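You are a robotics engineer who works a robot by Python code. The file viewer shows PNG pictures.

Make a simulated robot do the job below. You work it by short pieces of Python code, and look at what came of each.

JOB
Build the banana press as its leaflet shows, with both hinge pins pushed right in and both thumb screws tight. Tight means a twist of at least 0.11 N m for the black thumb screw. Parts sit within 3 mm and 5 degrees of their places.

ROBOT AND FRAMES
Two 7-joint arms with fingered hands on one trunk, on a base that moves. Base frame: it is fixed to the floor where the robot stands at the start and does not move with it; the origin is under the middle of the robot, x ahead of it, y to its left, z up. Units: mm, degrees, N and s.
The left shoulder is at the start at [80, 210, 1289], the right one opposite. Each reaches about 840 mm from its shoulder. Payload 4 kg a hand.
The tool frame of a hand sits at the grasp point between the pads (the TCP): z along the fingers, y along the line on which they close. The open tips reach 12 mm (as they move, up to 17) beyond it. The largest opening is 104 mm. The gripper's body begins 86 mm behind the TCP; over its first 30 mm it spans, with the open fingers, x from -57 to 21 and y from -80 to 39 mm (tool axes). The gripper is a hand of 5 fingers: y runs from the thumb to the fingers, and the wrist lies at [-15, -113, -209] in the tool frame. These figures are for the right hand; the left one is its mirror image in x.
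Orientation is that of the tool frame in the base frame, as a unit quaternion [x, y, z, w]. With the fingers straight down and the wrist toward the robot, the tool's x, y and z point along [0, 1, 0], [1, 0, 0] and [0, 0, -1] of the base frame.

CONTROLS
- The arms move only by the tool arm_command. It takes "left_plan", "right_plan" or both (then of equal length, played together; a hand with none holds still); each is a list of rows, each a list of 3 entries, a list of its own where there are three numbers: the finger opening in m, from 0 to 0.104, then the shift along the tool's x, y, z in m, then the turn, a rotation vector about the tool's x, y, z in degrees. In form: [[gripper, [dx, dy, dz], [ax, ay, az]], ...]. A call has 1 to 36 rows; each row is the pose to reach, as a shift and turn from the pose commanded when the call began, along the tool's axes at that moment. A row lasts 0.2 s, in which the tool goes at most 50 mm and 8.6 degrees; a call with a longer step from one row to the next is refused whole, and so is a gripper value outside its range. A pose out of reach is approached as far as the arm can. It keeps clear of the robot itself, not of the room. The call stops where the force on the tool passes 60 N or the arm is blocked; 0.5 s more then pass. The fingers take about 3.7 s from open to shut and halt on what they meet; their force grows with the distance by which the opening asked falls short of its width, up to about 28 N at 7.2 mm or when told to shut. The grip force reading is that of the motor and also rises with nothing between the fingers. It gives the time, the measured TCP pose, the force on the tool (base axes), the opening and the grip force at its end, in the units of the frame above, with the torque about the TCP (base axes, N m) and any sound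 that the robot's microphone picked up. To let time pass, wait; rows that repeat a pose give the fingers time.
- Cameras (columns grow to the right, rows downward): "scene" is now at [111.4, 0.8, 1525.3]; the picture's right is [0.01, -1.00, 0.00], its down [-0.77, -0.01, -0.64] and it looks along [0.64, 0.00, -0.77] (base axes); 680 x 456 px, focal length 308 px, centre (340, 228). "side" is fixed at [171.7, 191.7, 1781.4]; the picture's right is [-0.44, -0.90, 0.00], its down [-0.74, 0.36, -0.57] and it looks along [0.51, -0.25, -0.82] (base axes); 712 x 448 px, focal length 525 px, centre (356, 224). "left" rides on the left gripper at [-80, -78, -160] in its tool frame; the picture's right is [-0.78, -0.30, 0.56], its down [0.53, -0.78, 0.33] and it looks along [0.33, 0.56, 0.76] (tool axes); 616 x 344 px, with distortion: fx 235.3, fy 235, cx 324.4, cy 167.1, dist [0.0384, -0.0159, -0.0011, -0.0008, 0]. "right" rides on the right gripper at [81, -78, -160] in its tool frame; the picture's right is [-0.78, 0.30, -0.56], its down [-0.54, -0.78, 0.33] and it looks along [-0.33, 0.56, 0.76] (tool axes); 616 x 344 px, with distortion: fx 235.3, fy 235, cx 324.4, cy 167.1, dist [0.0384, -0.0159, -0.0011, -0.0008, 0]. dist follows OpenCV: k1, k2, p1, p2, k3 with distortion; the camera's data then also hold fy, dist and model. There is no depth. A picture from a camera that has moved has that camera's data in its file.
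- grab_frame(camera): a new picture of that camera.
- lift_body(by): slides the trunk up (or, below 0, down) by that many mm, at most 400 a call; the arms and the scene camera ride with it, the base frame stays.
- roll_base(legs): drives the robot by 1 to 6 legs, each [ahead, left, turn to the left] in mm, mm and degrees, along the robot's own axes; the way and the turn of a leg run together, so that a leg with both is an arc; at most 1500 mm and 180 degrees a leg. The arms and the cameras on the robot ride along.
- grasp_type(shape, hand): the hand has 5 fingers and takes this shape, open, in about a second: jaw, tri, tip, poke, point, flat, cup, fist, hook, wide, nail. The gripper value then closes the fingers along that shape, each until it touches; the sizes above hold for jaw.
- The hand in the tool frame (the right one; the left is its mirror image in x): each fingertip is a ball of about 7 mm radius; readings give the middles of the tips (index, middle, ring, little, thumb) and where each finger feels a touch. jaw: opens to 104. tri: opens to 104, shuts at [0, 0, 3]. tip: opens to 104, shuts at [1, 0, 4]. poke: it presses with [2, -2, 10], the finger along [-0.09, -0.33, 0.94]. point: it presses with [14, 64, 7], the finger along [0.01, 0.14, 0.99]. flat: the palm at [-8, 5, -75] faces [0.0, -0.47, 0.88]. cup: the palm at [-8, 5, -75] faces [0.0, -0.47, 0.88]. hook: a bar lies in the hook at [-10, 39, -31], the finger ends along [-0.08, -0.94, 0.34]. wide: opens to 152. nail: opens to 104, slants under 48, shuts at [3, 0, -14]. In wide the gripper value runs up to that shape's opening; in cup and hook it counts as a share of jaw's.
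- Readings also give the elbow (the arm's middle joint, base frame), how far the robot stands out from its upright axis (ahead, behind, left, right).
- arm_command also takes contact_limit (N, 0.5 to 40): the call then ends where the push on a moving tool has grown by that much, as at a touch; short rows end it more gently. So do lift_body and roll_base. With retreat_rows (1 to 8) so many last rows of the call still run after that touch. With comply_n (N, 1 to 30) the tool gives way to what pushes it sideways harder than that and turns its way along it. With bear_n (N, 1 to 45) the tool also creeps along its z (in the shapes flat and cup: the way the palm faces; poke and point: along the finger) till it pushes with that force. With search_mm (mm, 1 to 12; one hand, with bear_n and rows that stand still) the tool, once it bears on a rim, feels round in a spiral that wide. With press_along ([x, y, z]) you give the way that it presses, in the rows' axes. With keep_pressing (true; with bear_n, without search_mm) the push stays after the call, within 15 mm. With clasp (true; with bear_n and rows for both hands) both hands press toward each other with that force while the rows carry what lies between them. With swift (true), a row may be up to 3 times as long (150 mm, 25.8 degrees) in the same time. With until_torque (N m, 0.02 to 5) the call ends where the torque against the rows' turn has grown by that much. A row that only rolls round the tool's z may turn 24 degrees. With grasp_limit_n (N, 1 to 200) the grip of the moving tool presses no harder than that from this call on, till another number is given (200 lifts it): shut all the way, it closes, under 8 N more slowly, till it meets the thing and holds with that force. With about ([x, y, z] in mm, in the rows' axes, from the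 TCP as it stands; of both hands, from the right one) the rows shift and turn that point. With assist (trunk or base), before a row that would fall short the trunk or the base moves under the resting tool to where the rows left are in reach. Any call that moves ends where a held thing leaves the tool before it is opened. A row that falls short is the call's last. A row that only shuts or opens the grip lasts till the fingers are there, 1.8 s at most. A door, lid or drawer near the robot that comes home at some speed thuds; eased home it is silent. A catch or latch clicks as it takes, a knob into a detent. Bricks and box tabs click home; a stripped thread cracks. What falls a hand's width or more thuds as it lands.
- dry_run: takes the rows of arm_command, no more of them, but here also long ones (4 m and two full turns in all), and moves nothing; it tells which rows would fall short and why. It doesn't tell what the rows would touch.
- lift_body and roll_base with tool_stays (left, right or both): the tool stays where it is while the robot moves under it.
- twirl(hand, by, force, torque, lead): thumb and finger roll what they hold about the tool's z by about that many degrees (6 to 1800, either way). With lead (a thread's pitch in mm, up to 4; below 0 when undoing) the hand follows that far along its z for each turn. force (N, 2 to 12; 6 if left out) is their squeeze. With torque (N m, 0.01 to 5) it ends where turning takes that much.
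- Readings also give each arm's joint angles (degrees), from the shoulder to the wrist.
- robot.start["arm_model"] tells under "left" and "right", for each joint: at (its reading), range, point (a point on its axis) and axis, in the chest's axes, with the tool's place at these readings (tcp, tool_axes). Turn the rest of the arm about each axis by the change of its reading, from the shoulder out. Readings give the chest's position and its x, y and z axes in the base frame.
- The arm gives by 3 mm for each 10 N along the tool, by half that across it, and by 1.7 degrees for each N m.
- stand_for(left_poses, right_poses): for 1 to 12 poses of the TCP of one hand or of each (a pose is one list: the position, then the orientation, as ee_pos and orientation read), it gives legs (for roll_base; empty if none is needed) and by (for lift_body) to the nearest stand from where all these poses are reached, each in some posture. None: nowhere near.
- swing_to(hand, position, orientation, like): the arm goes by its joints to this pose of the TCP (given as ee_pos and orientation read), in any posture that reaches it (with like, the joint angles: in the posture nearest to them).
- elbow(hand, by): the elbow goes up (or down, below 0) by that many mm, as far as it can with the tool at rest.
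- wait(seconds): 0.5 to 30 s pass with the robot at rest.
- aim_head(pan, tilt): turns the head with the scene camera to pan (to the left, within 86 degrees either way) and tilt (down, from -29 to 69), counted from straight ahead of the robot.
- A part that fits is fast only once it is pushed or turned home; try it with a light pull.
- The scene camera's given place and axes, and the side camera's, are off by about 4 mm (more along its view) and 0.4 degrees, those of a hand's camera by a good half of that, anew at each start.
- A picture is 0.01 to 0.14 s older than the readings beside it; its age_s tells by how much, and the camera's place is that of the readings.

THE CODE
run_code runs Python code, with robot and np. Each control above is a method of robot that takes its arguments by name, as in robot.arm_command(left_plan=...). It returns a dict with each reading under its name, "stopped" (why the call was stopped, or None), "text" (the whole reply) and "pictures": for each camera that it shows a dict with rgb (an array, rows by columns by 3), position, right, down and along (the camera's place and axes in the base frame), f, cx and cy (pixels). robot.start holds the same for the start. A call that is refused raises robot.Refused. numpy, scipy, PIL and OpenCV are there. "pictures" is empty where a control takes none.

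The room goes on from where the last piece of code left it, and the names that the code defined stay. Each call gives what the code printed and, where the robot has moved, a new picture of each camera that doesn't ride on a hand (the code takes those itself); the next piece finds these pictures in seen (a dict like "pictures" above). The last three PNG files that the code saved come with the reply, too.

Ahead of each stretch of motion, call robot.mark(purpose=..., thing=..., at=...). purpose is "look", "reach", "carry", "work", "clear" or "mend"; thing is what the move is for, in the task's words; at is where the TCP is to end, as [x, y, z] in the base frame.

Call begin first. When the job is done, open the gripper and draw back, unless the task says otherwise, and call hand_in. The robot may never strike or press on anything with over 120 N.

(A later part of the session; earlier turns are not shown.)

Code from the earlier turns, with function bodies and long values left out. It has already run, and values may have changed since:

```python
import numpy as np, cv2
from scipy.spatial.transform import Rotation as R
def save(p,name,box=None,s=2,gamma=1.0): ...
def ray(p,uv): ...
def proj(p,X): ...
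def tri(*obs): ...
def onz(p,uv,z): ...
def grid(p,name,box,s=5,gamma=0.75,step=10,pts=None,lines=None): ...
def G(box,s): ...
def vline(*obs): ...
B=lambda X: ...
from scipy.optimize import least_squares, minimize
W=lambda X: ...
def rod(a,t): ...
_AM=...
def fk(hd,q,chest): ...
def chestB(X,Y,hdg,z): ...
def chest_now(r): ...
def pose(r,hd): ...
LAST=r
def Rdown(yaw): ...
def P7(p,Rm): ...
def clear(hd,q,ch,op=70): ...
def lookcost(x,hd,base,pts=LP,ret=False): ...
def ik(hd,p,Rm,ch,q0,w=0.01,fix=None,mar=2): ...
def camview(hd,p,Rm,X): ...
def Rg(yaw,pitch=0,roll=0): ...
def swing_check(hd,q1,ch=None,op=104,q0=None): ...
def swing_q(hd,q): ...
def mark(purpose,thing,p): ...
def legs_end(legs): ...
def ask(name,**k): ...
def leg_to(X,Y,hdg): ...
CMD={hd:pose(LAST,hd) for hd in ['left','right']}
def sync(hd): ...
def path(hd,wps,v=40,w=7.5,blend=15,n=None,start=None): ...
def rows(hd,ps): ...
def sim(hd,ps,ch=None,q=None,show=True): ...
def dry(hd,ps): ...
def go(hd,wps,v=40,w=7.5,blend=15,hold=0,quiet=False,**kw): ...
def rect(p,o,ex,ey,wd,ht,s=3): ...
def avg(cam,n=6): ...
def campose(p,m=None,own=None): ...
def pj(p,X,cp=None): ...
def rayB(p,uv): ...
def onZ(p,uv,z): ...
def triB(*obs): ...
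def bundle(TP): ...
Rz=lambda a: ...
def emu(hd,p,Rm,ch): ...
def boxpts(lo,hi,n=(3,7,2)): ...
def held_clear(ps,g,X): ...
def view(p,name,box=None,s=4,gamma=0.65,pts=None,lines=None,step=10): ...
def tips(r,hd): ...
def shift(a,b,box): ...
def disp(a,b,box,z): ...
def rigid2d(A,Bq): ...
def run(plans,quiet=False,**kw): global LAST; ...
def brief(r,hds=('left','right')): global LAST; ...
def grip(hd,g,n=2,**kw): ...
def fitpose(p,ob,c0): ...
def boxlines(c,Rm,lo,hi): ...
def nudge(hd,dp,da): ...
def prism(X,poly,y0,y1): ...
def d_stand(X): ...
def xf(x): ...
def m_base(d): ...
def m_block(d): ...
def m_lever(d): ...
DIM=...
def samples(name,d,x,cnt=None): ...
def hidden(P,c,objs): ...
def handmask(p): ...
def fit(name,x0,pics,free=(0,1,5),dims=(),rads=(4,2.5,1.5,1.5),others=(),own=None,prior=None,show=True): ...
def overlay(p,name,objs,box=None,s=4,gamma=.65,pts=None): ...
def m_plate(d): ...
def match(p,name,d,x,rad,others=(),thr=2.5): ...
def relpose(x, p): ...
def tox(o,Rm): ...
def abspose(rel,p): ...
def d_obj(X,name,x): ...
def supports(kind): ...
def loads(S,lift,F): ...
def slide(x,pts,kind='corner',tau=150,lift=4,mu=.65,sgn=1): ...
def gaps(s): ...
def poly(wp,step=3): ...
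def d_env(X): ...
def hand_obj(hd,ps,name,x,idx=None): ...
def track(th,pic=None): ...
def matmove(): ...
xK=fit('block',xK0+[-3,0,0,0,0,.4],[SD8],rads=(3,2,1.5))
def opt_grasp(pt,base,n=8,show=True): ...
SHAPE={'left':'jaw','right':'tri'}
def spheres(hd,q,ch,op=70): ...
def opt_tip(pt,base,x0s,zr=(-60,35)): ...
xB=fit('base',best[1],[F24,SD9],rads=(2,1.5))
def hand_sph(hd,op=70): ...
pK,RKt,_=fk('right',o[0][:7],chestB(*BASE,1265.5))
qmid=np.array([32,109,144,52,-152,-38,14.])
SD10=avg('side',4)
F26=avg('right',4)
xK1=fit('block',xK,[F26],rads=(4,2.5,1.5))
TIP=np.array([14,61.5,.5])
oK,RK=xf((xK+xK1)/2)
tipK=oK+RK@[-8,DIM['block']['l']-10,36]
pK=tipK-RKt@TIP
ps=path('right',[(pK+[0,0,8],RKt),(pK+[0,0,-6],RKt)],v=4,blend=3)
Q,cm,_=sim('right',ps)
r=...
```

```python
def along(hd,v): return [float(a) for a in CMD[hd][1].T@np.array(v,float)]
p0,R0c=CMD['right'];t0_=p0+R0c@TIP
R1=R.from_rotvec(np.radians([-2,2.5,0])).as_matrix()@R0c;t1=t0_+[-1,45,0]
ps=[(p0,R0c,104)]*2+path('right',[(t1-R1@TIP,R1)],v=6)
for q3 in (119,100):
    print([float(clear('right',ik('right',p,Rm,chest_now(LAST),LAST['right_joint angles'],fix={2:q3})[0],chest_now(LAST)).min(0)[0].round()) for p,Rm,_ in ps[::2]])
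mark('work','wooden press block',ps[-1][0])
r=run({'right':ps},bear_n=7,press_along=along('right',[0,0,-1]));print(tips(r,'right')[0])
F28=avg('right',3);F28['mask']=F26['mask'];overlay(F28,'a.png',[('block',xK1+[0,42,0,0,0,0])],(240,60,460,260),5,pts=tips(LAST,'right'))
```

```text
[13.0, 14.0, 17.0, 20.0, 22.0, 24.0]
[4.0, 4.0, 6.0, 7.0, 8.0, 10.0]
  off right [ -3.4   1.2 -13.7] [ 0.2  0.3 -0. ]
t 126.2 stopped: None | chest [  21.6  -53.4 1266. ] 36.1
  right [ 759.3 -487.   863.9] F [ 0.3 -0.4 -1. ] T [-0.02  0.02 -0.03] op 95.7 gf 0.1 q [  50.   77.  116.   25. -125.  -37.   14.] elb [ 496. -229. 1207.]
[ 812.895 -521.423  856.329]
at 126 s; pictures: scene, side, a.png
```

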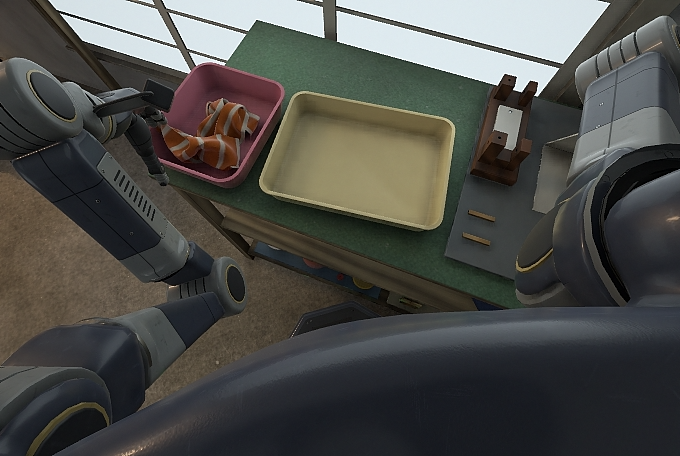

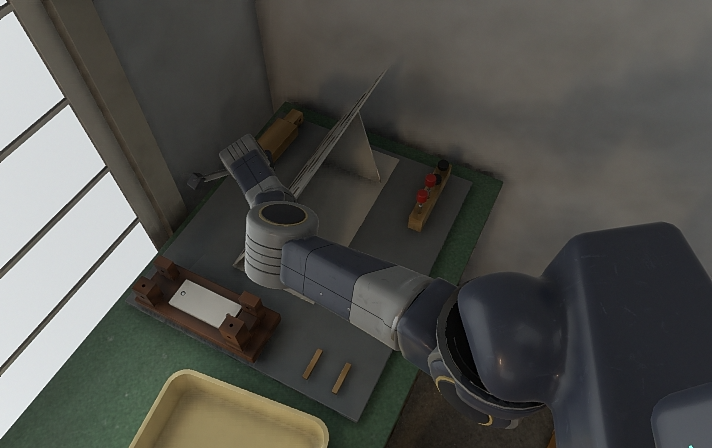

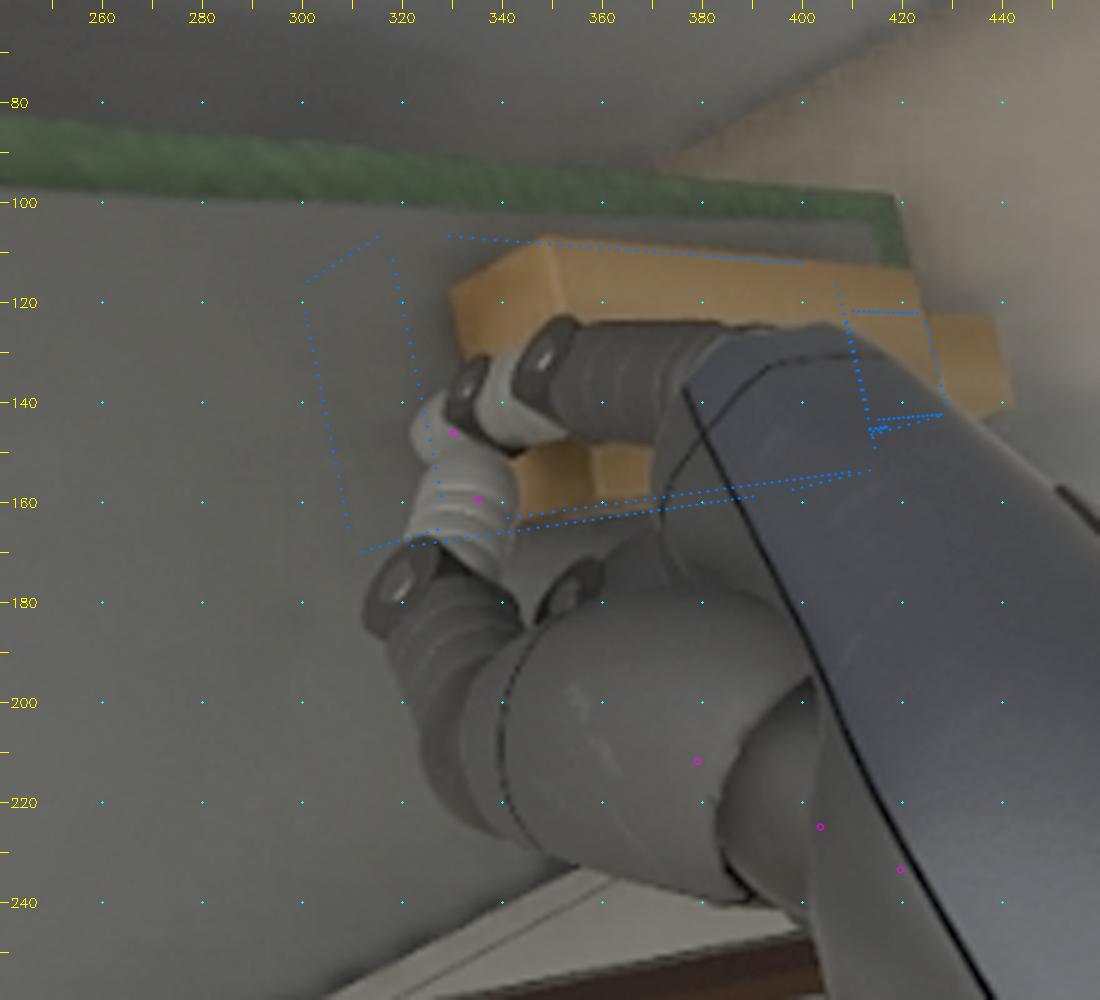

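```python
print(LAST['text'][:400])
SD11=avg('side',4)
xK2=fit('block',xK1,[F28],rads=(4,2.5,1.5));print(xK1)
print('tongue',disp(SD10,SD11,(280,103,310,135),855),'leaflet',disp(SD10,SD11,(350,100,385,190),900))
print(clear('right',LAST['right_joint angles'],chest_now(LAST)).min(0))
SHAPE['right']='tri'
def opt_pinch(base,x0s,depth=8,free_hdg=False):
    rg=_AM['right']['rng'];out=[];L=DIM['block']['l']
    def parts(x): return spheres('right',x[:7],chestB(base[0],base[1],x[9],x[7]*5+1265),66)
    def con(x):
        C,rr,p,Rm,P=parts(x);cl=d_env(C)-rr[:,None];T=(p+np.array([[8.5,33,4],[-8.5,33,4],[0,-35,3]])@Rm.T-oK)@RK;y=RK.T@Rm[:,1]
        return np.r_[cl[:,0]-x[8],d_obj(C,'base',xB)-rr-x[8],cl[:,1].min()-8,cl[:,3].min()-2,L-depth-T[:,1],26-T[1:,2],28-T[0,2],(.25-abs(y[1]))*100,(.2-abs(y[2]))*100,y[0]*100]
    for x0 in x0s:
        s=minimize(lambda x:-x[8],np.r_[x0,base[2]],method='SLSQP',bounds=[(a+4,b-4) for a,b in rg]+[(-62,35),(-200,60),(10,70) if free_hdg else (base[2],base[2]+.01)],constraints=[dict(type='ineq',fun=con),dict(type='eq',fun=lambda x:((parts(x)[2]-oK)@RK)[:1])],options=dict(maxiter=120))
        C,rr,p,Rm,P=parts(s.x)
        if con(s.x).min()>-.5:
            out.append(s.x);print('clear',s.x[8].round(1),'hdg',s.x[9].round(),'q',s.x[:7].round(),'z',round(s.x[7]*5+1265),'tcp',p.round(),'elbow',P[3].round(),'wrist',P[5].round(),'y',Rm[:,1].round(2),'z',Rm[:,2].round(2))
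    return out
oK,RK=xf((xK+xK1)/2)
X0=[[40,82,101,22,-155,-45,-2,-45,0],[45,85,90,15,-155,-60,10,-55,0],[59,84,140,20,-150,-19,-30,-18,0],[45,85,90,15,20,60,-165,-55,0],[45,85,90,15,10,60,165,-55,0]]
for base in [(20.5,-50.5,36.1),(28,-66,36.1)]:
    print(base);o=opt_pinch(base,X0,6,True)
SHAPE['right']='point'
```

```text
time: 126.2
left_ee_pos: [-7.4, 458.6, 1065.9]
left_orientation: [0.144, 0.99, 0.0, -0.001]
left_wrist_force: [-0.2, -0.7, 0.1]
left_torque: [-0.03, -0.02, 0.02]
left_opening: 103.7
left_grasp_force: 0.0
left_shape: jaw
left_fingertips: [[-6.1, 57.4, 3.4], [11.0, 59.6, 4.3], [28.9, 59.4, -0.2], [42.7, 57.0, -19.7], [-0.3, -59.9, 1.8]]
left_joint angles: [-16.0, 32.5, 17.7, 121.4, -8.8, -115.0, -8.
block [ 814.66 -709.63  830.      0.      0.     -3.26] +- [0.36 0.71 0.22] n [88] rms 0.18 {}
[ 816.442 -708.281  830.       0.       0.      -2.612]
tongue (0.956, array([-0.06, -0.06]), array([ 806., -725.,  855.]), array([ 0.2, -0.1,  0. ])) leaflet (0.991, array([0.01, 0.02]), array([ 591., -689.,  900.]), array([-0.,  0., -0.]))
[  9.77   78.913 258.651  18.421]
(20.5, -50.5, 36.1)
clear 0.6 hdg 57.0 q [  73.   89.  113.   27. -157.  -20.  -26.] z 1038 tcp [ 824. -559.  854.] elbow [ 533. -163. 1038.] wrist [ 740. -370.  972.] y [ 0.99 -0.1  -0.1 ] z [-0.13 -0.89 -0.45]
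clear 0.6 hdg 57.0 q [  73.   89.  113.   27. -157.  -20.  -26.] z 1038 tcp [ 824. -559.  854.] elbow [ 533. -163. 1038.] wrist [ 740. -370.  972.] y [ 0.99 -0.1  -0.1 ] z [-0.13 -0.89 -0.45]
clear -38.4 hdg 38.0 q [  65.   81.  143.   15. -133.  -20.  -40.] z 1177 tcp [ 824. -563.  851.] elbow [ 481. -297. 1148.] wrist [ 695. -472. 1030.] y [ 0.98 -0.15  0.15] z [ 0.07 -0.41 -0.91]
clear -5.8 hdg 56.0 q [  73.   88.  124.   24.   -9.   22. -168.] z 1052 tcp [ 824. -565.  848.] elbow [ 528. -182. 1051.] wrist [ 743. -373.  964.] y [ 0.96 -0.25  0.11] z [-0.15 -0.82 -0.55]
clear 0.6 hdg 57.0 q [ 73.  88. 113.  27.  23.  20. 154.] z 1038 tcp [ 824. -559.  854.] elbow [ 533. -163. 1038.] wrist [ 740. -370.  972.] y [ 0.99 -0.1  -0.1 ] z [-0.13 -0.89 -0.45]
(28, -66, 36.1)
clear 7.5 hdg 60.0 q [  73.   88.  112.   31. -160.  -20.  -20.] z 1045 tcp [ 824. -561.  853.] elbow [ 544. -159. 1044.] wrist [ 746. -370.  971.] y [ 0.99 -0.14 -0.08] z [-0.16 -0.87 -0.46]
clear 7.5 hdg 60.0 q [  73.   88.  112.   31. -160.  -20.  -20.] z 1045 tcp [ 824. -561.  853.] elbow [ 544. -159. 1044.] wrist [ 746. -370.  971.] y [ 0.99 -0.14 -0.08] z [-0.16 -0.87 -0.46]
clear -20.5 hdg 43.0 q [  68.   84.  143.   19. -148.  -20.  -32.] z 1180 tcp [ 824. -562.  854.] elbow [ 506. -280. 1162.] wrist [ 716. -454. 1037.] y [ 0.99 -0.15  0.05] z [-0.03 -0.5  -0.87]
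clear 1.8 hdg 59.0 q [  73.   88.  118.   30.   -2.   20. -168.] z 1050 tcp [ 824. -566.  847.] elbow [ 542. -169. 1049.] wrist [ 745. -373.  963.] y [ 0.95 -0.28  0.13] z [-0.16 -0.81 -0.56]
clear 7.6 hdg 59.0 q [ 73.  88. 116.  30.  12.  19. 165.] z 1053 tcp [ 824. -561.  853.] elbow [ 543. -163. 1053.] wrist [ 746. -370.  971.] y [ 0.99 -0.14 -0.08] z [-0.16 -0.87 -0.46]
at 126 s; pictures: none, as the robot has not moved
```

```python
mark('mend','wooden press block',pK)
tipK=oK+RK@[-8,DIM['block']['l']-13,39];pK=tipK-RKt@TIP
p0,R0c=CMD['right']
r=go('right',[(p0+[0,-6,26],R0c),(pK+[0,0,13],RKt)],v=18,blend=6)
r=robot.elbow(hand='right',by=30);brief(r,['right']);print(tips(r,'right')[0])
ps=path('right',[(pK+[0,0,-10],RKt)],v=6);Q,cm,_=sim('right',ps);print(cm[:,0].round());x=dry('right',ps)
r=run({'right':ps+[ps[-1]]*2});print(tips(r,'right')[0],clear('right',r['right_joint angles'],chest_now(r)).min(0))
```

```text
off right [ 1.5  0.7 -0.7] [ 0.1 -0.   0.1]
t 127.7 stopped: None | chest [  21.5  -53.4 1266. ] 36.1
  right [ 763.9 -533.4  887.6] F [-0.2 -1.1  0.3] T [ 0.05 -0.03  0.02] op 95.7 gf 0.2 q [  60.   78.  116.   16. -122.  -39.   10.] elb [ 481. -274. 1212.]
t 128.8 stopped: None | chest [  21.4  -53.7 1266.1] 36.1
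  right [ 764.4 -534.7  887.5] F [ 0.3 -0.1  0.1] T [-0.    0.01 -0.02] op 95.7 gf 0.1 q [  61.   80.  137.   16. -147.  -37.   14.] elb [ 480. -288. 1230.]
[ 818.305 -568.906  881.504]
sim rows 5 err 0.0 clear(stand,wall,rwall,bench) [  8.  75. 212.  23.] q end [  63.   76.  136.   10. -148.  -38.   17.]
[29. 24. 17. 11.  8.]
dry: every row is in reach
right fingertips at the last pose, as now bent (base frame): [[994.0, 46.0, 860.0], [928.0, 35.0, 923.0], [925.0, 20.0, 930.0], [923.0, 9.0, 935.0], [966.0, 55.0, 888.0]]
  off right [ 4.5 -2.7  6.4] [-1.  -1.7 -0. ]
t 130.6 stopped: None | chest [  17.   -50.5 1265.5] 36.1
  right [ 766.8 -536.8  871.7] F [-3.4  1.1 11.9] T [-0.43 -0.69  0.01] op 0.0 gf 0.0 q [  63.   76.  128.   10. -140.  -37.   17.] elb [ 476. -296. 1202.]
   right_mean force : [-3.47  1.87 11.9 ]
   right_touch : [[18.3, 68.8, 3.5], None, None, None, None]
[ 822.127 -572.139  868.851] [  8.245  72.361 210.035  33.356]
at 131 s; pictures: scene, side
```

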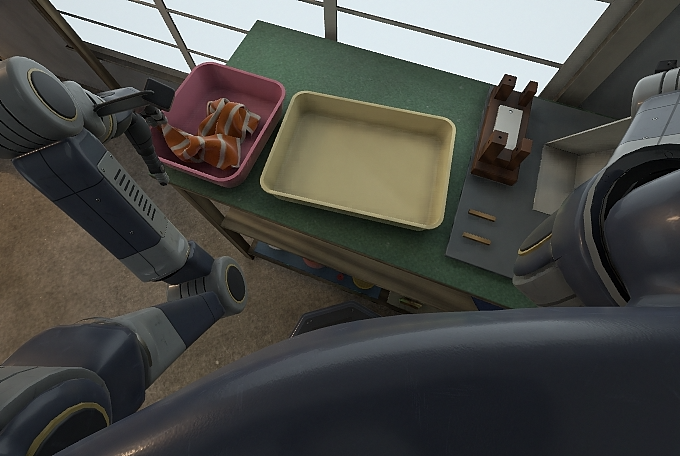

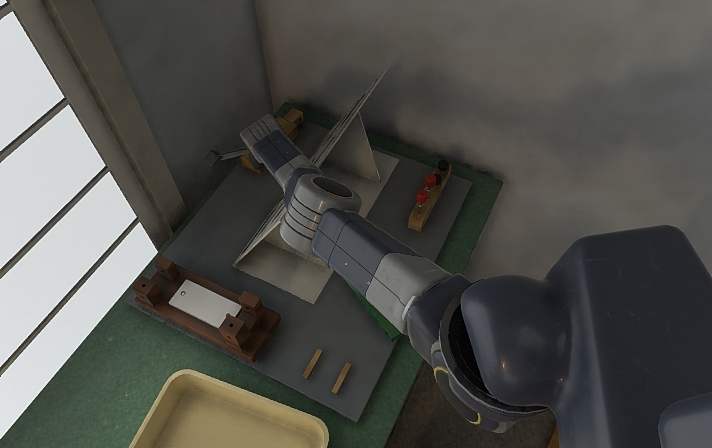

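```python
mark('work','wooden press block',CMD['right'][0]+[0,250,0])
Fa=avg('right',3);Fa['mask']=F26['mask'];xa=fit('block',xK1,[Fa],rads=(4,2.5,1.5))
p0,R0c=CMD['right']
r=go('right',[(p0+[-3,16,-.5],None)],v=4,hold=2);print(tips(r,'right')[0])
Fb=avg('right',3);Fb['mask']=F26['mask'];xb=fit('block',xK1+[0,4,0,0,0,0],[Fb],rads=(6,4,2.5,1.5))
overlay(Fa,'a.png',[('block',xa)],(260,90,440,210),6);overlay(Fb,'b.png',[('block',xb)],(260,90,440,210),6)
SD11=avg('side',3);print('tongue',disp(SD10,SD11,(284,103,310,128),855))
```

```text
block [ 817.45 -709.27  830.      0.      0.     -3.75] +- [1.55 0.3  0.67] n [55] rms 0.34 {}
  off right [ 7.1 -3.1  7.8] [-1.1 -2.  -0.2]
t 132.7 stopped: None | chest [  18.1  -50.3 1267.7] 36.1
  right [ 766.4 -521.2  872.6] F [ 1.6 -3.7 11. ] T [-0.42 -0.7  -0.15] op 0.0 gf 0.0 q [  57.   77.  124.   20. -131.  -33.   13.] elb [ 488. -268. 1214.]
   right_mean force : [ 0.88 -2.87 10.28]
   right_touch : [[18.5, 68.3, 3.9], None, None, None, None]
[ 822.335 -556.292  870.196]
block [ 819.02 -699.52  830.      0.      0.     -3.2 ] +- [1.71 0.3  0.75] n [52] rms 0.3 {}
tongue (0.927, array([-2.27,  2.03]), array([ 808., -737.,  855.]), array([1.5, 8.6, 0. ]))
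at 133 s; pictures: scene, side, a.png, b.png
```

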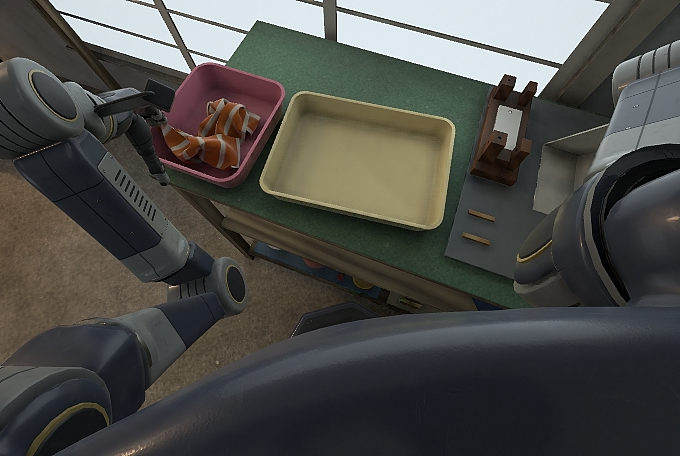

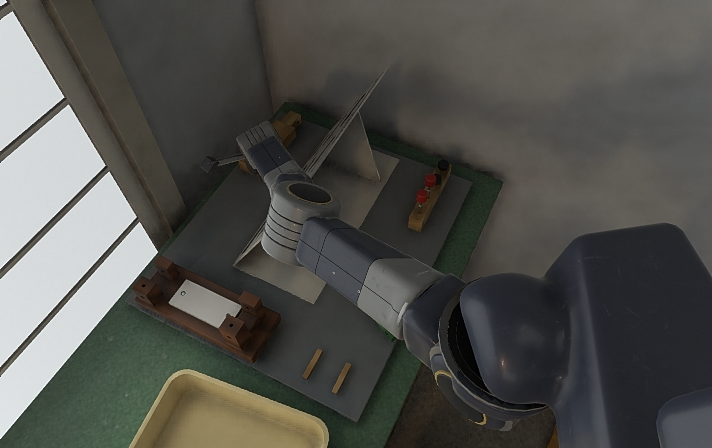

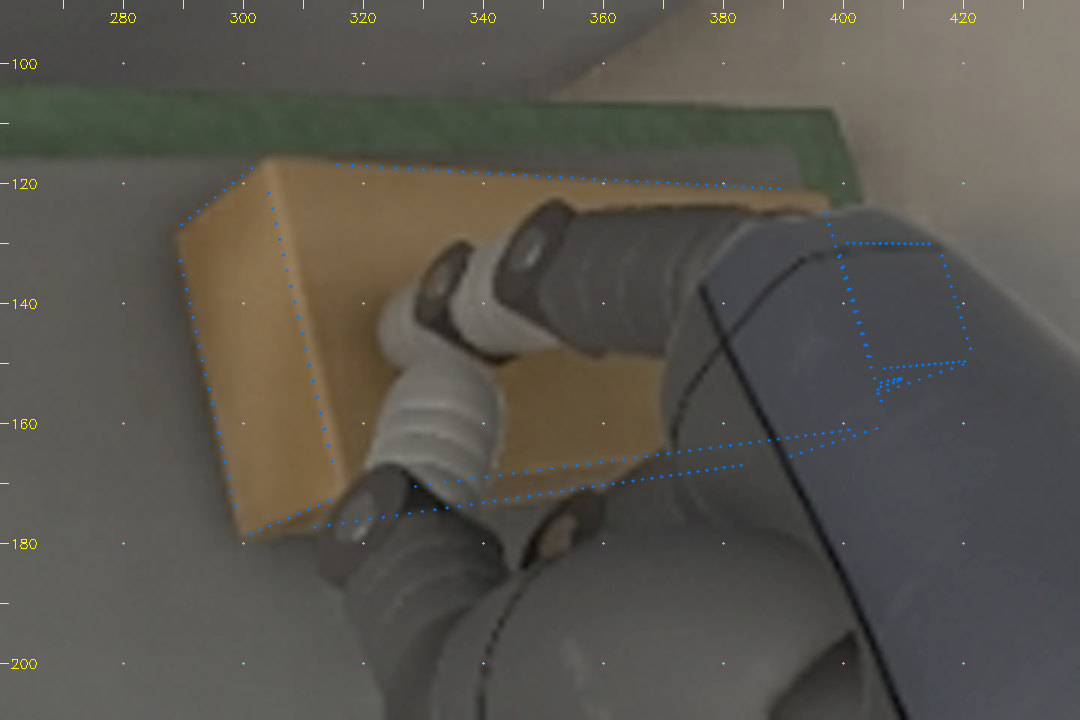

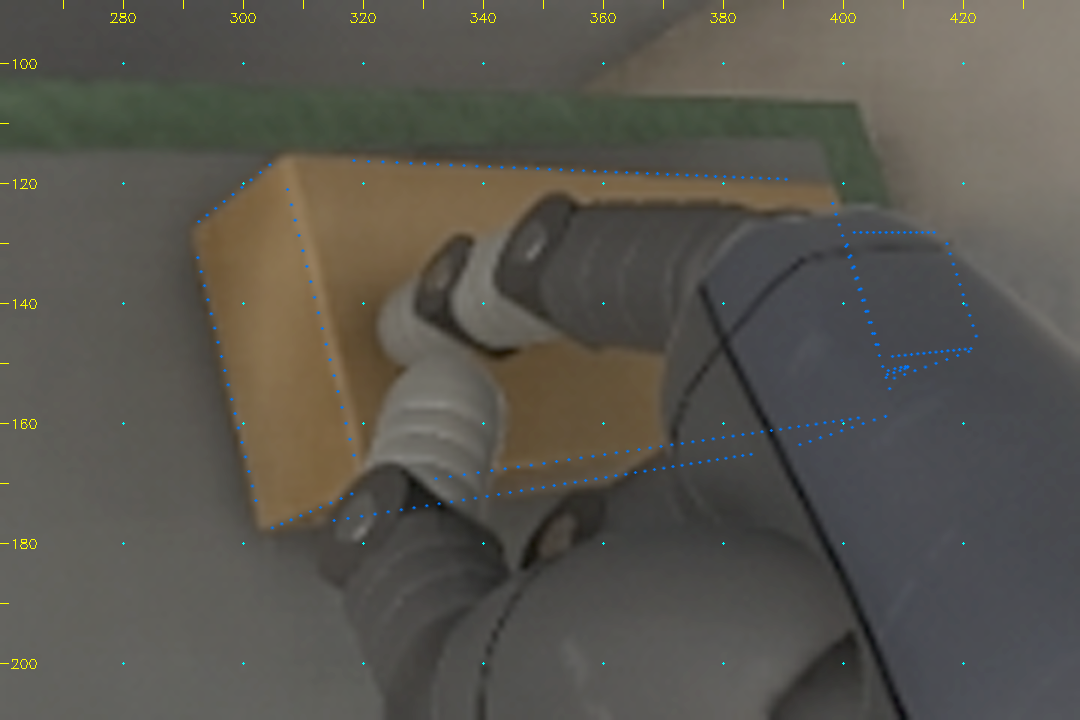

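```python
def drawblock(dv,xprev,rot=(0,0,0),v=5):
    p0,R0c=CMD['right'];t0_=p0+R0c@TIP;R1=R.from_rotvec(np.radians(rot)).as_matrix()@R0c
    wps=[(t0_+[0,0,dv[2]]-R0c@TIP,R0c)] if abs(dv[2])>2 else []
    ps=path('right',wps+[(t0_+dv-R1@TIP,R1)],v=v,w=2,blend=0);Q,cm,_=sim('right',ps)
    r=run({'right':ps+[ps[-1]]});t=tips(r,'right')[0]
    F=avg('right',3);F['mask']=F26['mask'];x=fit('block',xprev+[dv[0],dv[1]-1,0,0,0,0],[F],rads=(7,4,2.5,1.5));o,Rm=xf(x);print('tip on block',((t-o)@Rm-[0,DIM['block']['l'],0]).round(1),'clear',clear('right',r['right_joint angles'],chest_now(r)).min(0).round())
    overlay(F,'a.png',[('block',x)],(240,70,460,230),5);return x
xc=drawblock(np.array([-2,35,-4.]),xb,(-1.5,1.5,0),4)
```

```text
sim rows 11 err 0.1 clear(stand,wall,rwall,bench) [  4.  78. 228.  19.] q end [  50.   78.  123.   26. -132.  -34.   15.]
  off right [ 6.3 -2.4 11.8] [-1.8 -2.8 -0.1]
t 135.3 stopped: None | chest [  17.1  -51.1 1266. ] 36.1
  right [ 763.8 -485.3  873.1] F [-0.2 -1.1 17.2] T [-0.57 -1.02 -0.06] op 96.0 gf 0.1 q [  48.   79.  123.   31. -129.  -29.   13.] elb [ 499. -220. 1226.]
   right_touch : [[17.9, 67.7, 5.3], None, None, None, None]
block [ 817.39 -676.99  830.      0.      0.     -2.2 ] +- [3.2  0.5  1.36] n [32] rms 0.18 {}
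tip on block [-6.1  4.9 40.3] clear [ 19.  76. 263.  34.]
at 135 s; pictures: scene, side, a.png
```

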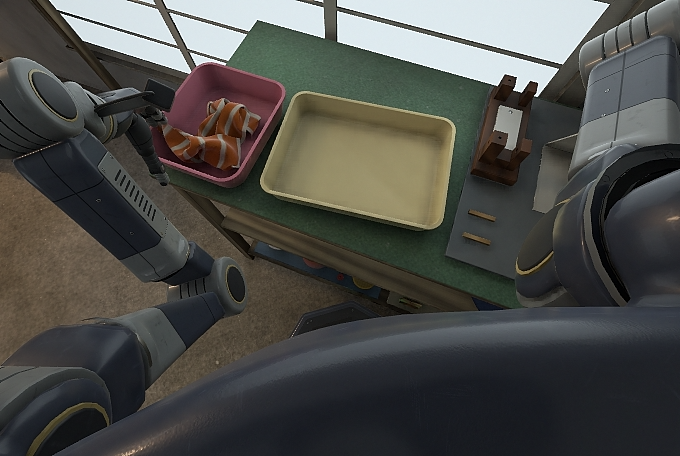

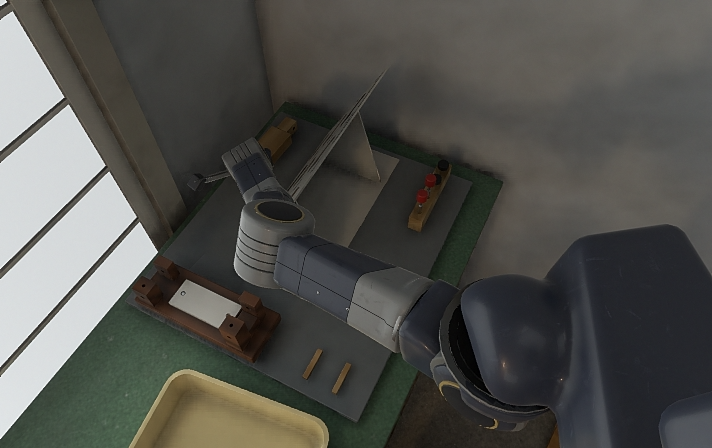

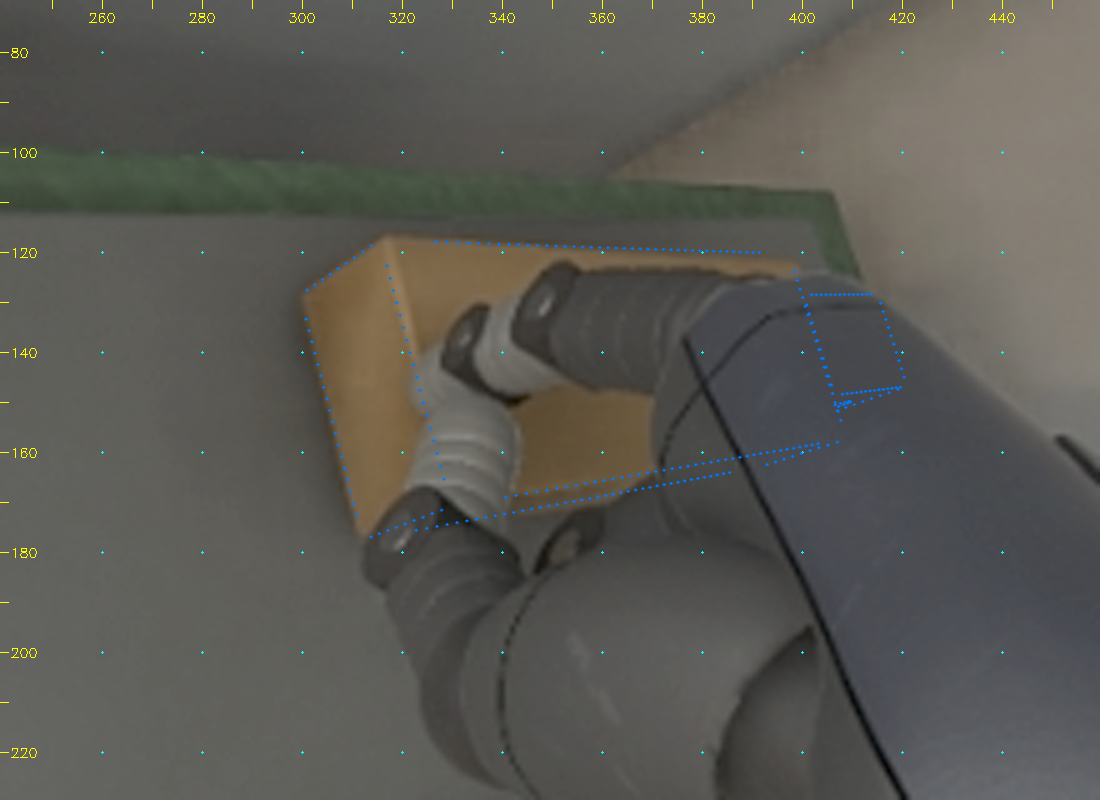

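```python
def stroke(xprev,Y0,Y1,X1,rot,v=7):
    p0,R0c=CMD['right'];t0_=p0+R0c@TIP;Ra=R.from_rotvec(np.radians([0,1,0])).as_matrix()@RKt;Rb=R.from_rotvec(np.radians(rot)).as_matrix()@RKt
    a=path('right',[(np.r_[t0_[0],t0_[1]-2,880]-R0c@TIP,R0c),(np.array([817,Y0,880])-Ra@TIP,Ra),(np.array([815,Y0,856])-Ra@TIP,Ra)],v=18,blend=5)
    b=path('right',[(np.array([X1,Y1,856])-Rb@TIP,Rb)],v=v,w=2,start=a[-1][:2]);ps=a+[a[-1]]+b
    Q,cm,_=sim('right',ps);print(cm[:,0].round());return ps
ps=stroke(xc,-558,-462,812,(-4,5,0));x=dry('right',ps)
def after(xg):
    r=LAST;t=tips(r,'right')[0];S=avg('side',3);F=avg('right',3);F['mask']=F26['mask'];best=None
    for dy in range(-40,41,10):
        x=fit('block',xg+[0,dy,0,0,0,0],[F],rads=(6,3),show=False,prior=[5,20,3]);sc_=match(F,'block',DIM['block'],x,1.)[3].sum()
        if best is None or sc_>best[0]: best=(sc_,x)
    x=fit('block',best[1],[F],rads=(2,1.5));o,Rm=xf(x);print('tip on block',((t-o)@Rm-[0,DIM['block']['l'],0]).round(1),'clear',clear('right',r['right_joint angles'],chest_now(r)).min(0).round(),'leaflet',disp(SD10,S,(350,100,385,190),900)[3])
    overlay(F,'a.png',[('block',x)],(200,60,480,260),4.5);return x
r=run({'right':ps});xc=after(xc+[0,68,0,0,0,0])
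```

```text
sim rows 23 err 0.2 clear(stand,wall,rwall,bench) [ -1.  74. 221.  20.] q end [  40.   78.  119.   32. -133.  -37.   22.]
[18. 31. 32. 27. 20.  6. -1. -1.  0.  3.  5.  8.  9. 11. 12. 15. 18. 21. 25. 29. 33. 36. 38.]
dry: every row is in reach
right fingertips at the last pose, as now bent (base frame): [[927.0, 127.0, 856.0], [863.0, 123.0, 923.0], [860.0, 110.0, 931.0], [858.0, 99.0, 938.0], [900.0, 139.0, 885.0]]
  off right [ 6.9 -2.6 11.6] [-1.5 -2.8  0.1]
t 140.4 stopped: None | chest [  16.5  -51.  1266.4] 36.1
  right [ 766.2 -431.1  876.2] F [-0.5 -2.9 18.3] T [-0.6  -0.99 -0.13] op 96.0 gf 0.2 q [  38.   79.  117.   36. -128.  -33.   20.] elb [ 501. -165. 1220.]
   right_touch : [[18.2, 63.4, 6.8], None, None, None, None]
block [ 814.96 -589.7   830.      0.      0.     -1.71] +- [1.23 0.22 0.52] n [74] rms 0.28 {}
tip on block [ -1.9 -25.9  40.1] clear [ 41.  75. 321.  35.] leaflet [0.  0.1 0. ]
at 140 s; pictures: scene, side, a.png
```

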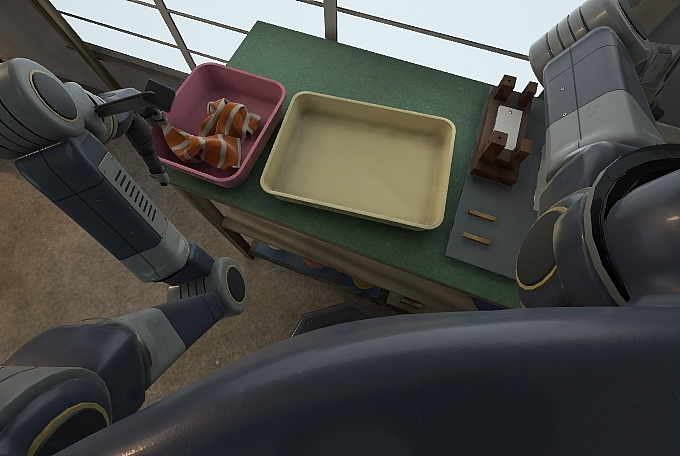

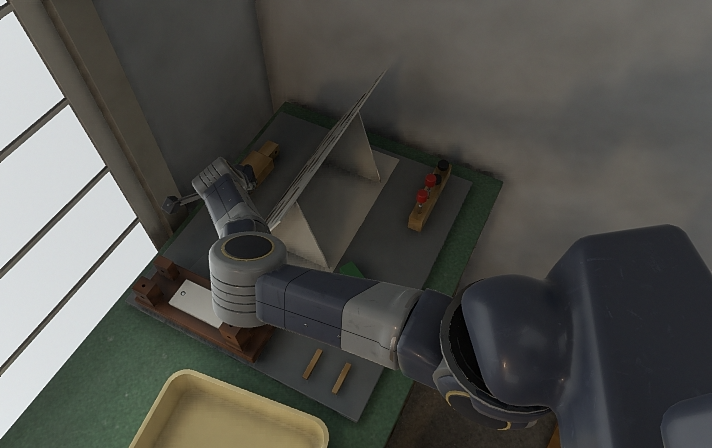

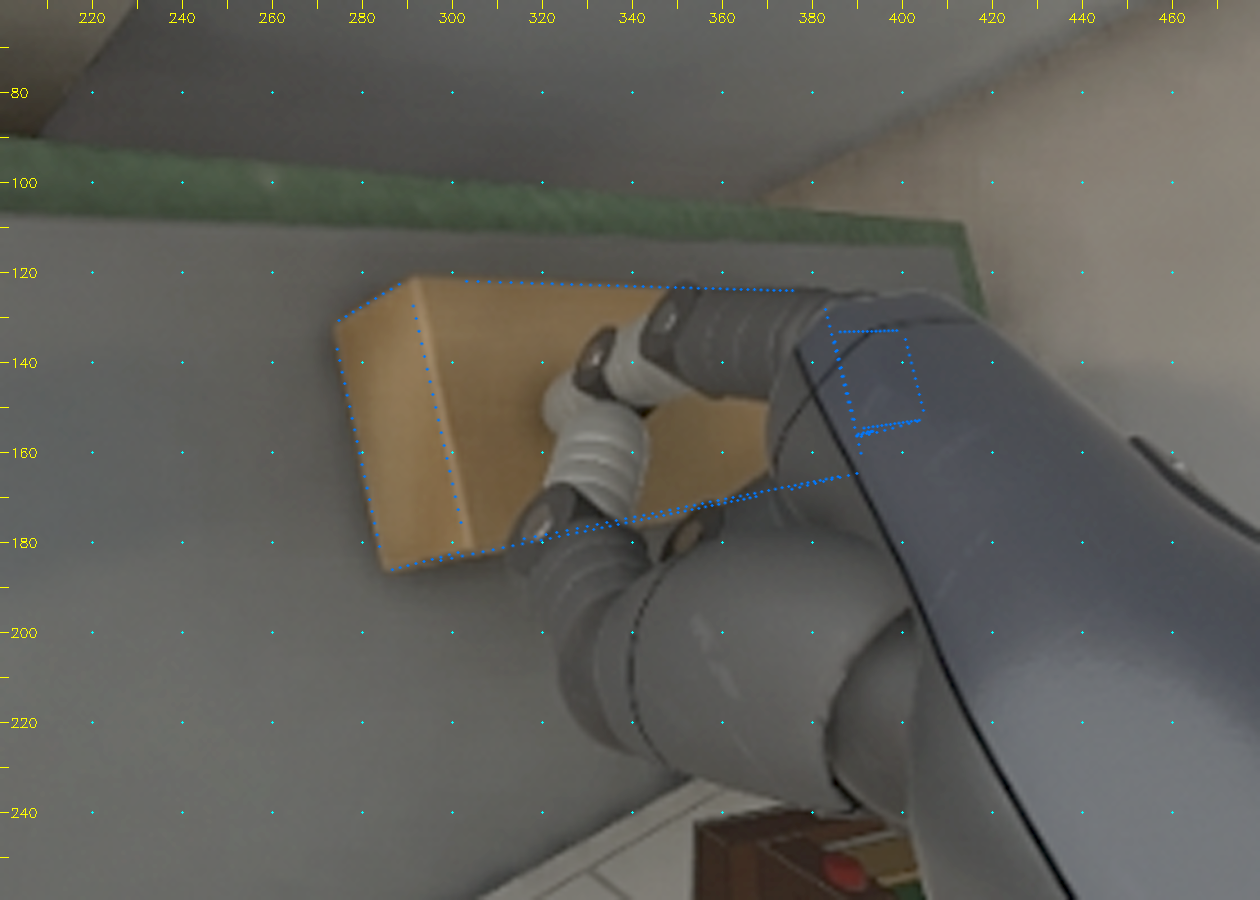

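```python
import inspect
sd=avg('side',3);sc=avg('scene',3)
overlay(sd,'a.png',[('block',xc),('base',xB)],None,2)
overlay(sc,'b.png',[('block',xc),('base',xB)],None,2)
print(CMD['right'][0],CMD['right'][0]+CMD['right'][1]@TIP,xc)
```

```text
[ 759.239 -428.526  864.617] [ 812. -462.  856.] [ 814.962 -589.696  830.       0.       0.      -1.706]
at 140 s; pictures: a.png, b.png
```

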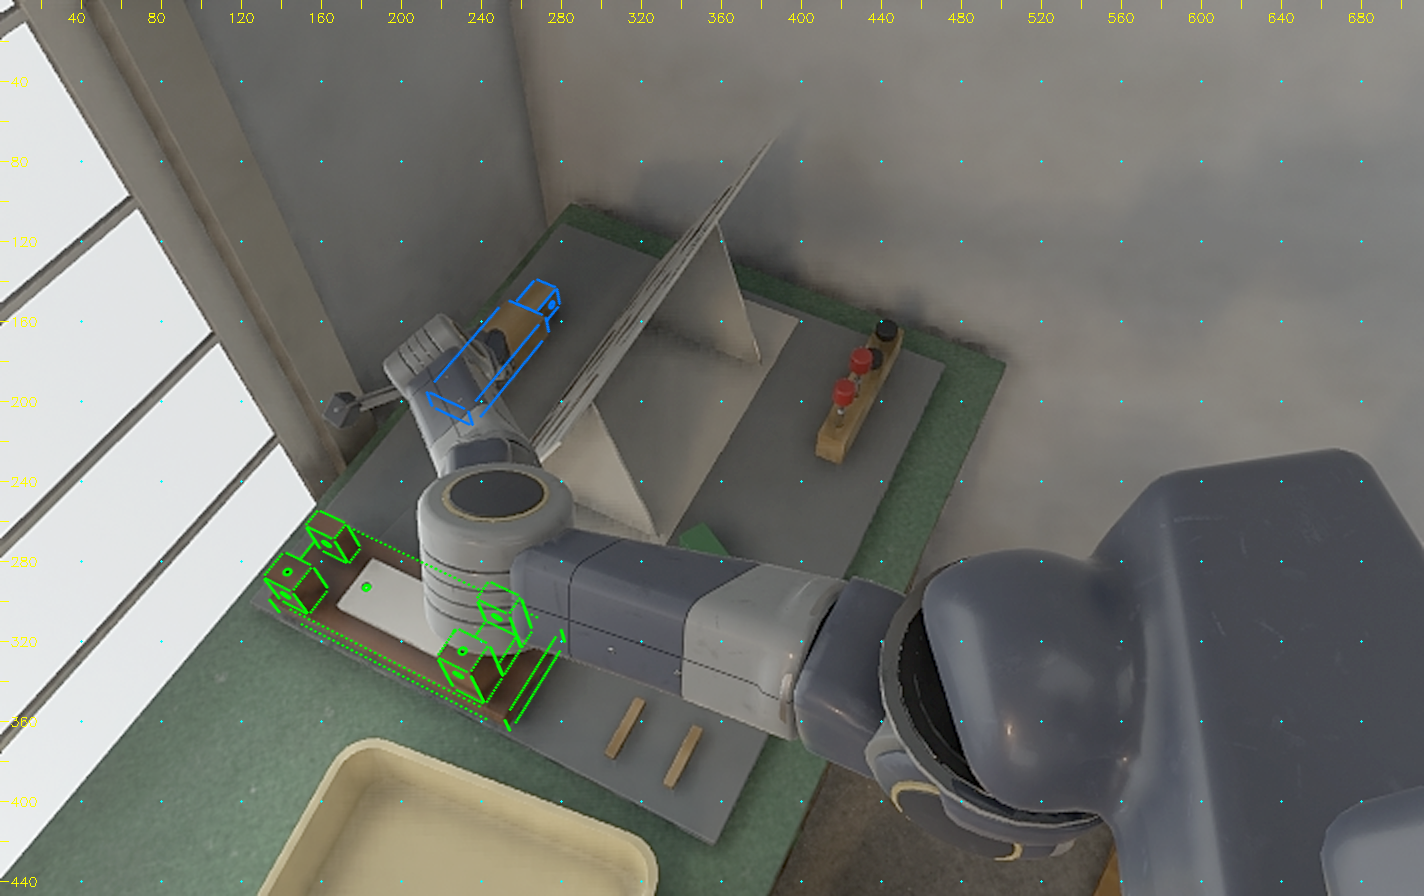

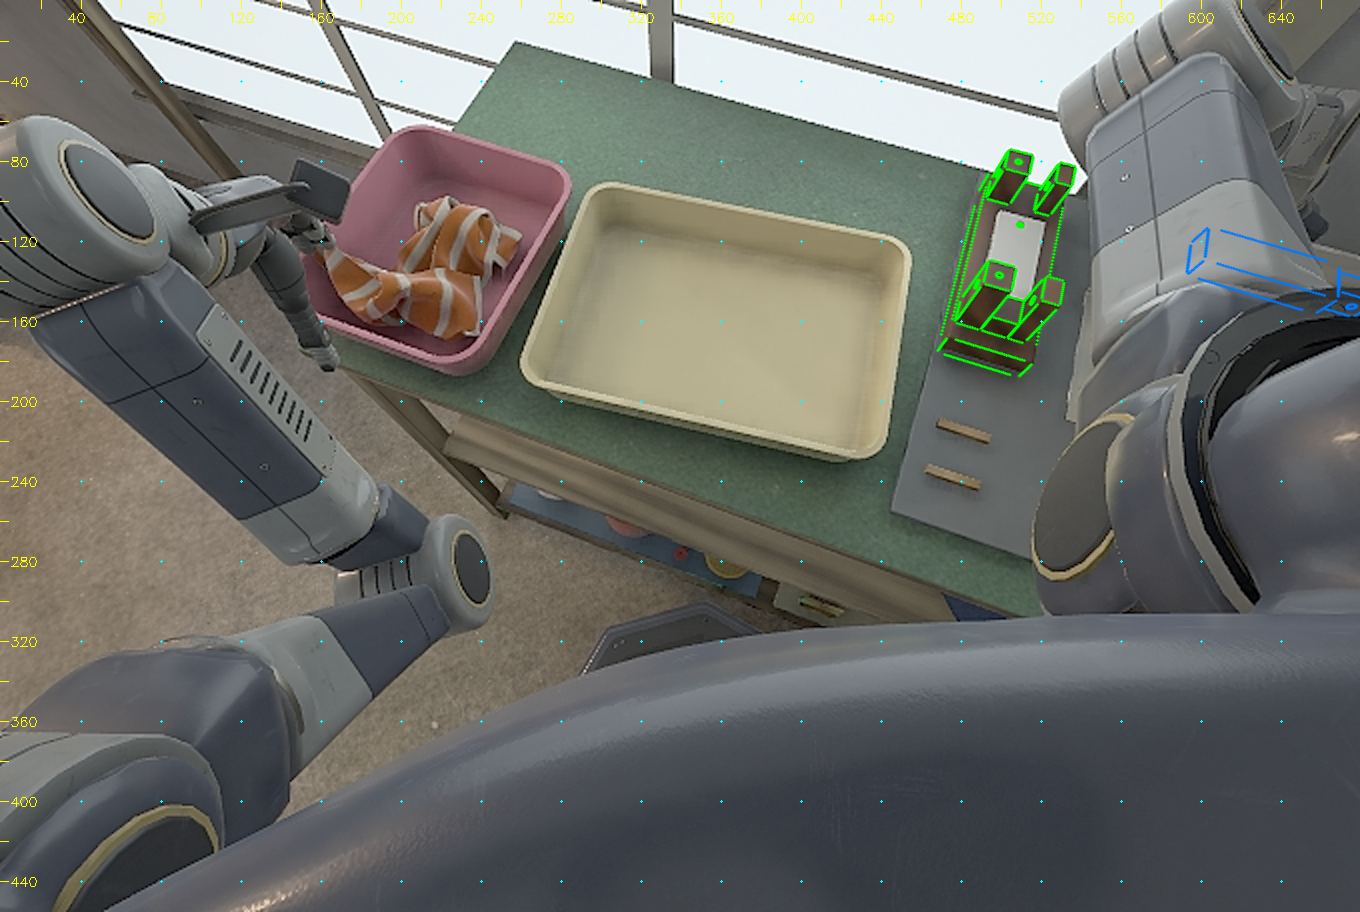

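```python
p0,R0c=CMD['right'];t0_=p0+R0c@TIP
print(R0c.round(2))
for rot in [(0,0,0),(8,0,0),(15,0,0)]:
    R1=R.from_rotvec(np.radians(rot)).as_matrix()@R0c
    ps=path('right',[(t0_+[-2,150,0]-R1@TIP,R1)],v=8,w=2,blend=0);Q,cm,_=sim('right',ps)
    print(hand_obj('right',ps,'base',xB))
brief(LAST,['right'])
```

```text
[[ 0.68  0.7  -0.19]
 [ 0.71 -0.7  -0.07]
 [-0.19 -0.09 -0.98]]
sim rows 20 err 0.1 clear(stand,wall,rwall,bench) [ 40.  77. 327.  20.] q end [  17.   79.  115.   45. -129.  -40.   34.]
[90. 86. 84. 82. 80. 79. 78. 78. 75. 68. 61. 55. 49. 43. 38. 31. 24. 17. 10.  7.]
sim rows 20 err 0.1 clear(stand,wall,rwall,bench) [ 39.  77. 327.  20.] q end [  21.   83.  122.   46. -125.  -39.   24.]
[90. 89. 88. 87. 86. 86. 86. 87. 80. 74. 68. 62. 57. 51. 44. 37. 30. 23. 16. 13.]
sim rows 20 err 0.1 clear(stand,wall,rwall,bench) [ 39.  77. 327.  19.] q end [  26.   86.  128.   46. -122.  -40.   17.]
[91. 91. 91. 91. 92. 92. 94. 91. 86. 80. 75. 69. 63. 56. 49. 43. 36. 29. 23. 20.]
t 140.4 stopped: None | chest [  16.5  -51.  1266.4] 36.1
  right [ 766.2 -431.1  876.2] F [-0.5 -2.9 18.3] T [-0.6  -0.99 -0.13] op 96.0 gf 0.2 q [  38.   79.  117.   36. -128.  -33.   20.] elb [ 501. -165. 1220.]
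   right_touch : [[18.2, 63.4, 6.8], None, None, None, None]
at 140 s; pictures: none, as the robot has not moved
```

```python
mark('work','wooden block (draw it out from behind the leaflet)',CMD['right'][0]+[0,95,0])
xc2=drawblock(np.array([-1,95,0]),xc,(6,0,0),v=7)
sd=avg('side',3);overlay(sd,'b.png',[('block',xc2),('base',xB)],(110,110,400,380),4)
```

```text
sim rows 15 err 0.1 clear(stand,wall,rwall,bench) [ 39.  77. 326.  20.] q end [  28.   82.  121.   43. -126.  -38.   21.]
  off right [ 4.3 -3.2 12.2] [-1.5 -2.6 -0.2]
t 144.1 stopped: None | chest [  16.9  -51.2 1266.2] 36.1
  right [ 762.6 -337.8  880.3] F [-0.3 -2.7 17.3] T [-0.56 -1.01 -0.13] op 96.0 gf 0.1 q [  26.   84.  123.   47. -127.  -34.   20.] elb [ 498. -109. 1246.]
   right_touch : [[17.8, 62.4, 7.2], None, None, None, None]
block [ 816.57 -500.58  830.      0.      0.     -1.34] +- [2.45 0.39 1.22] n [28] rms 0.21 {}
tip on block [ -8.  -21.6  42.1] clear [ 55.  77. 406.  34.]
at 144 s; pictures: scene, side, a.png, b.png
```

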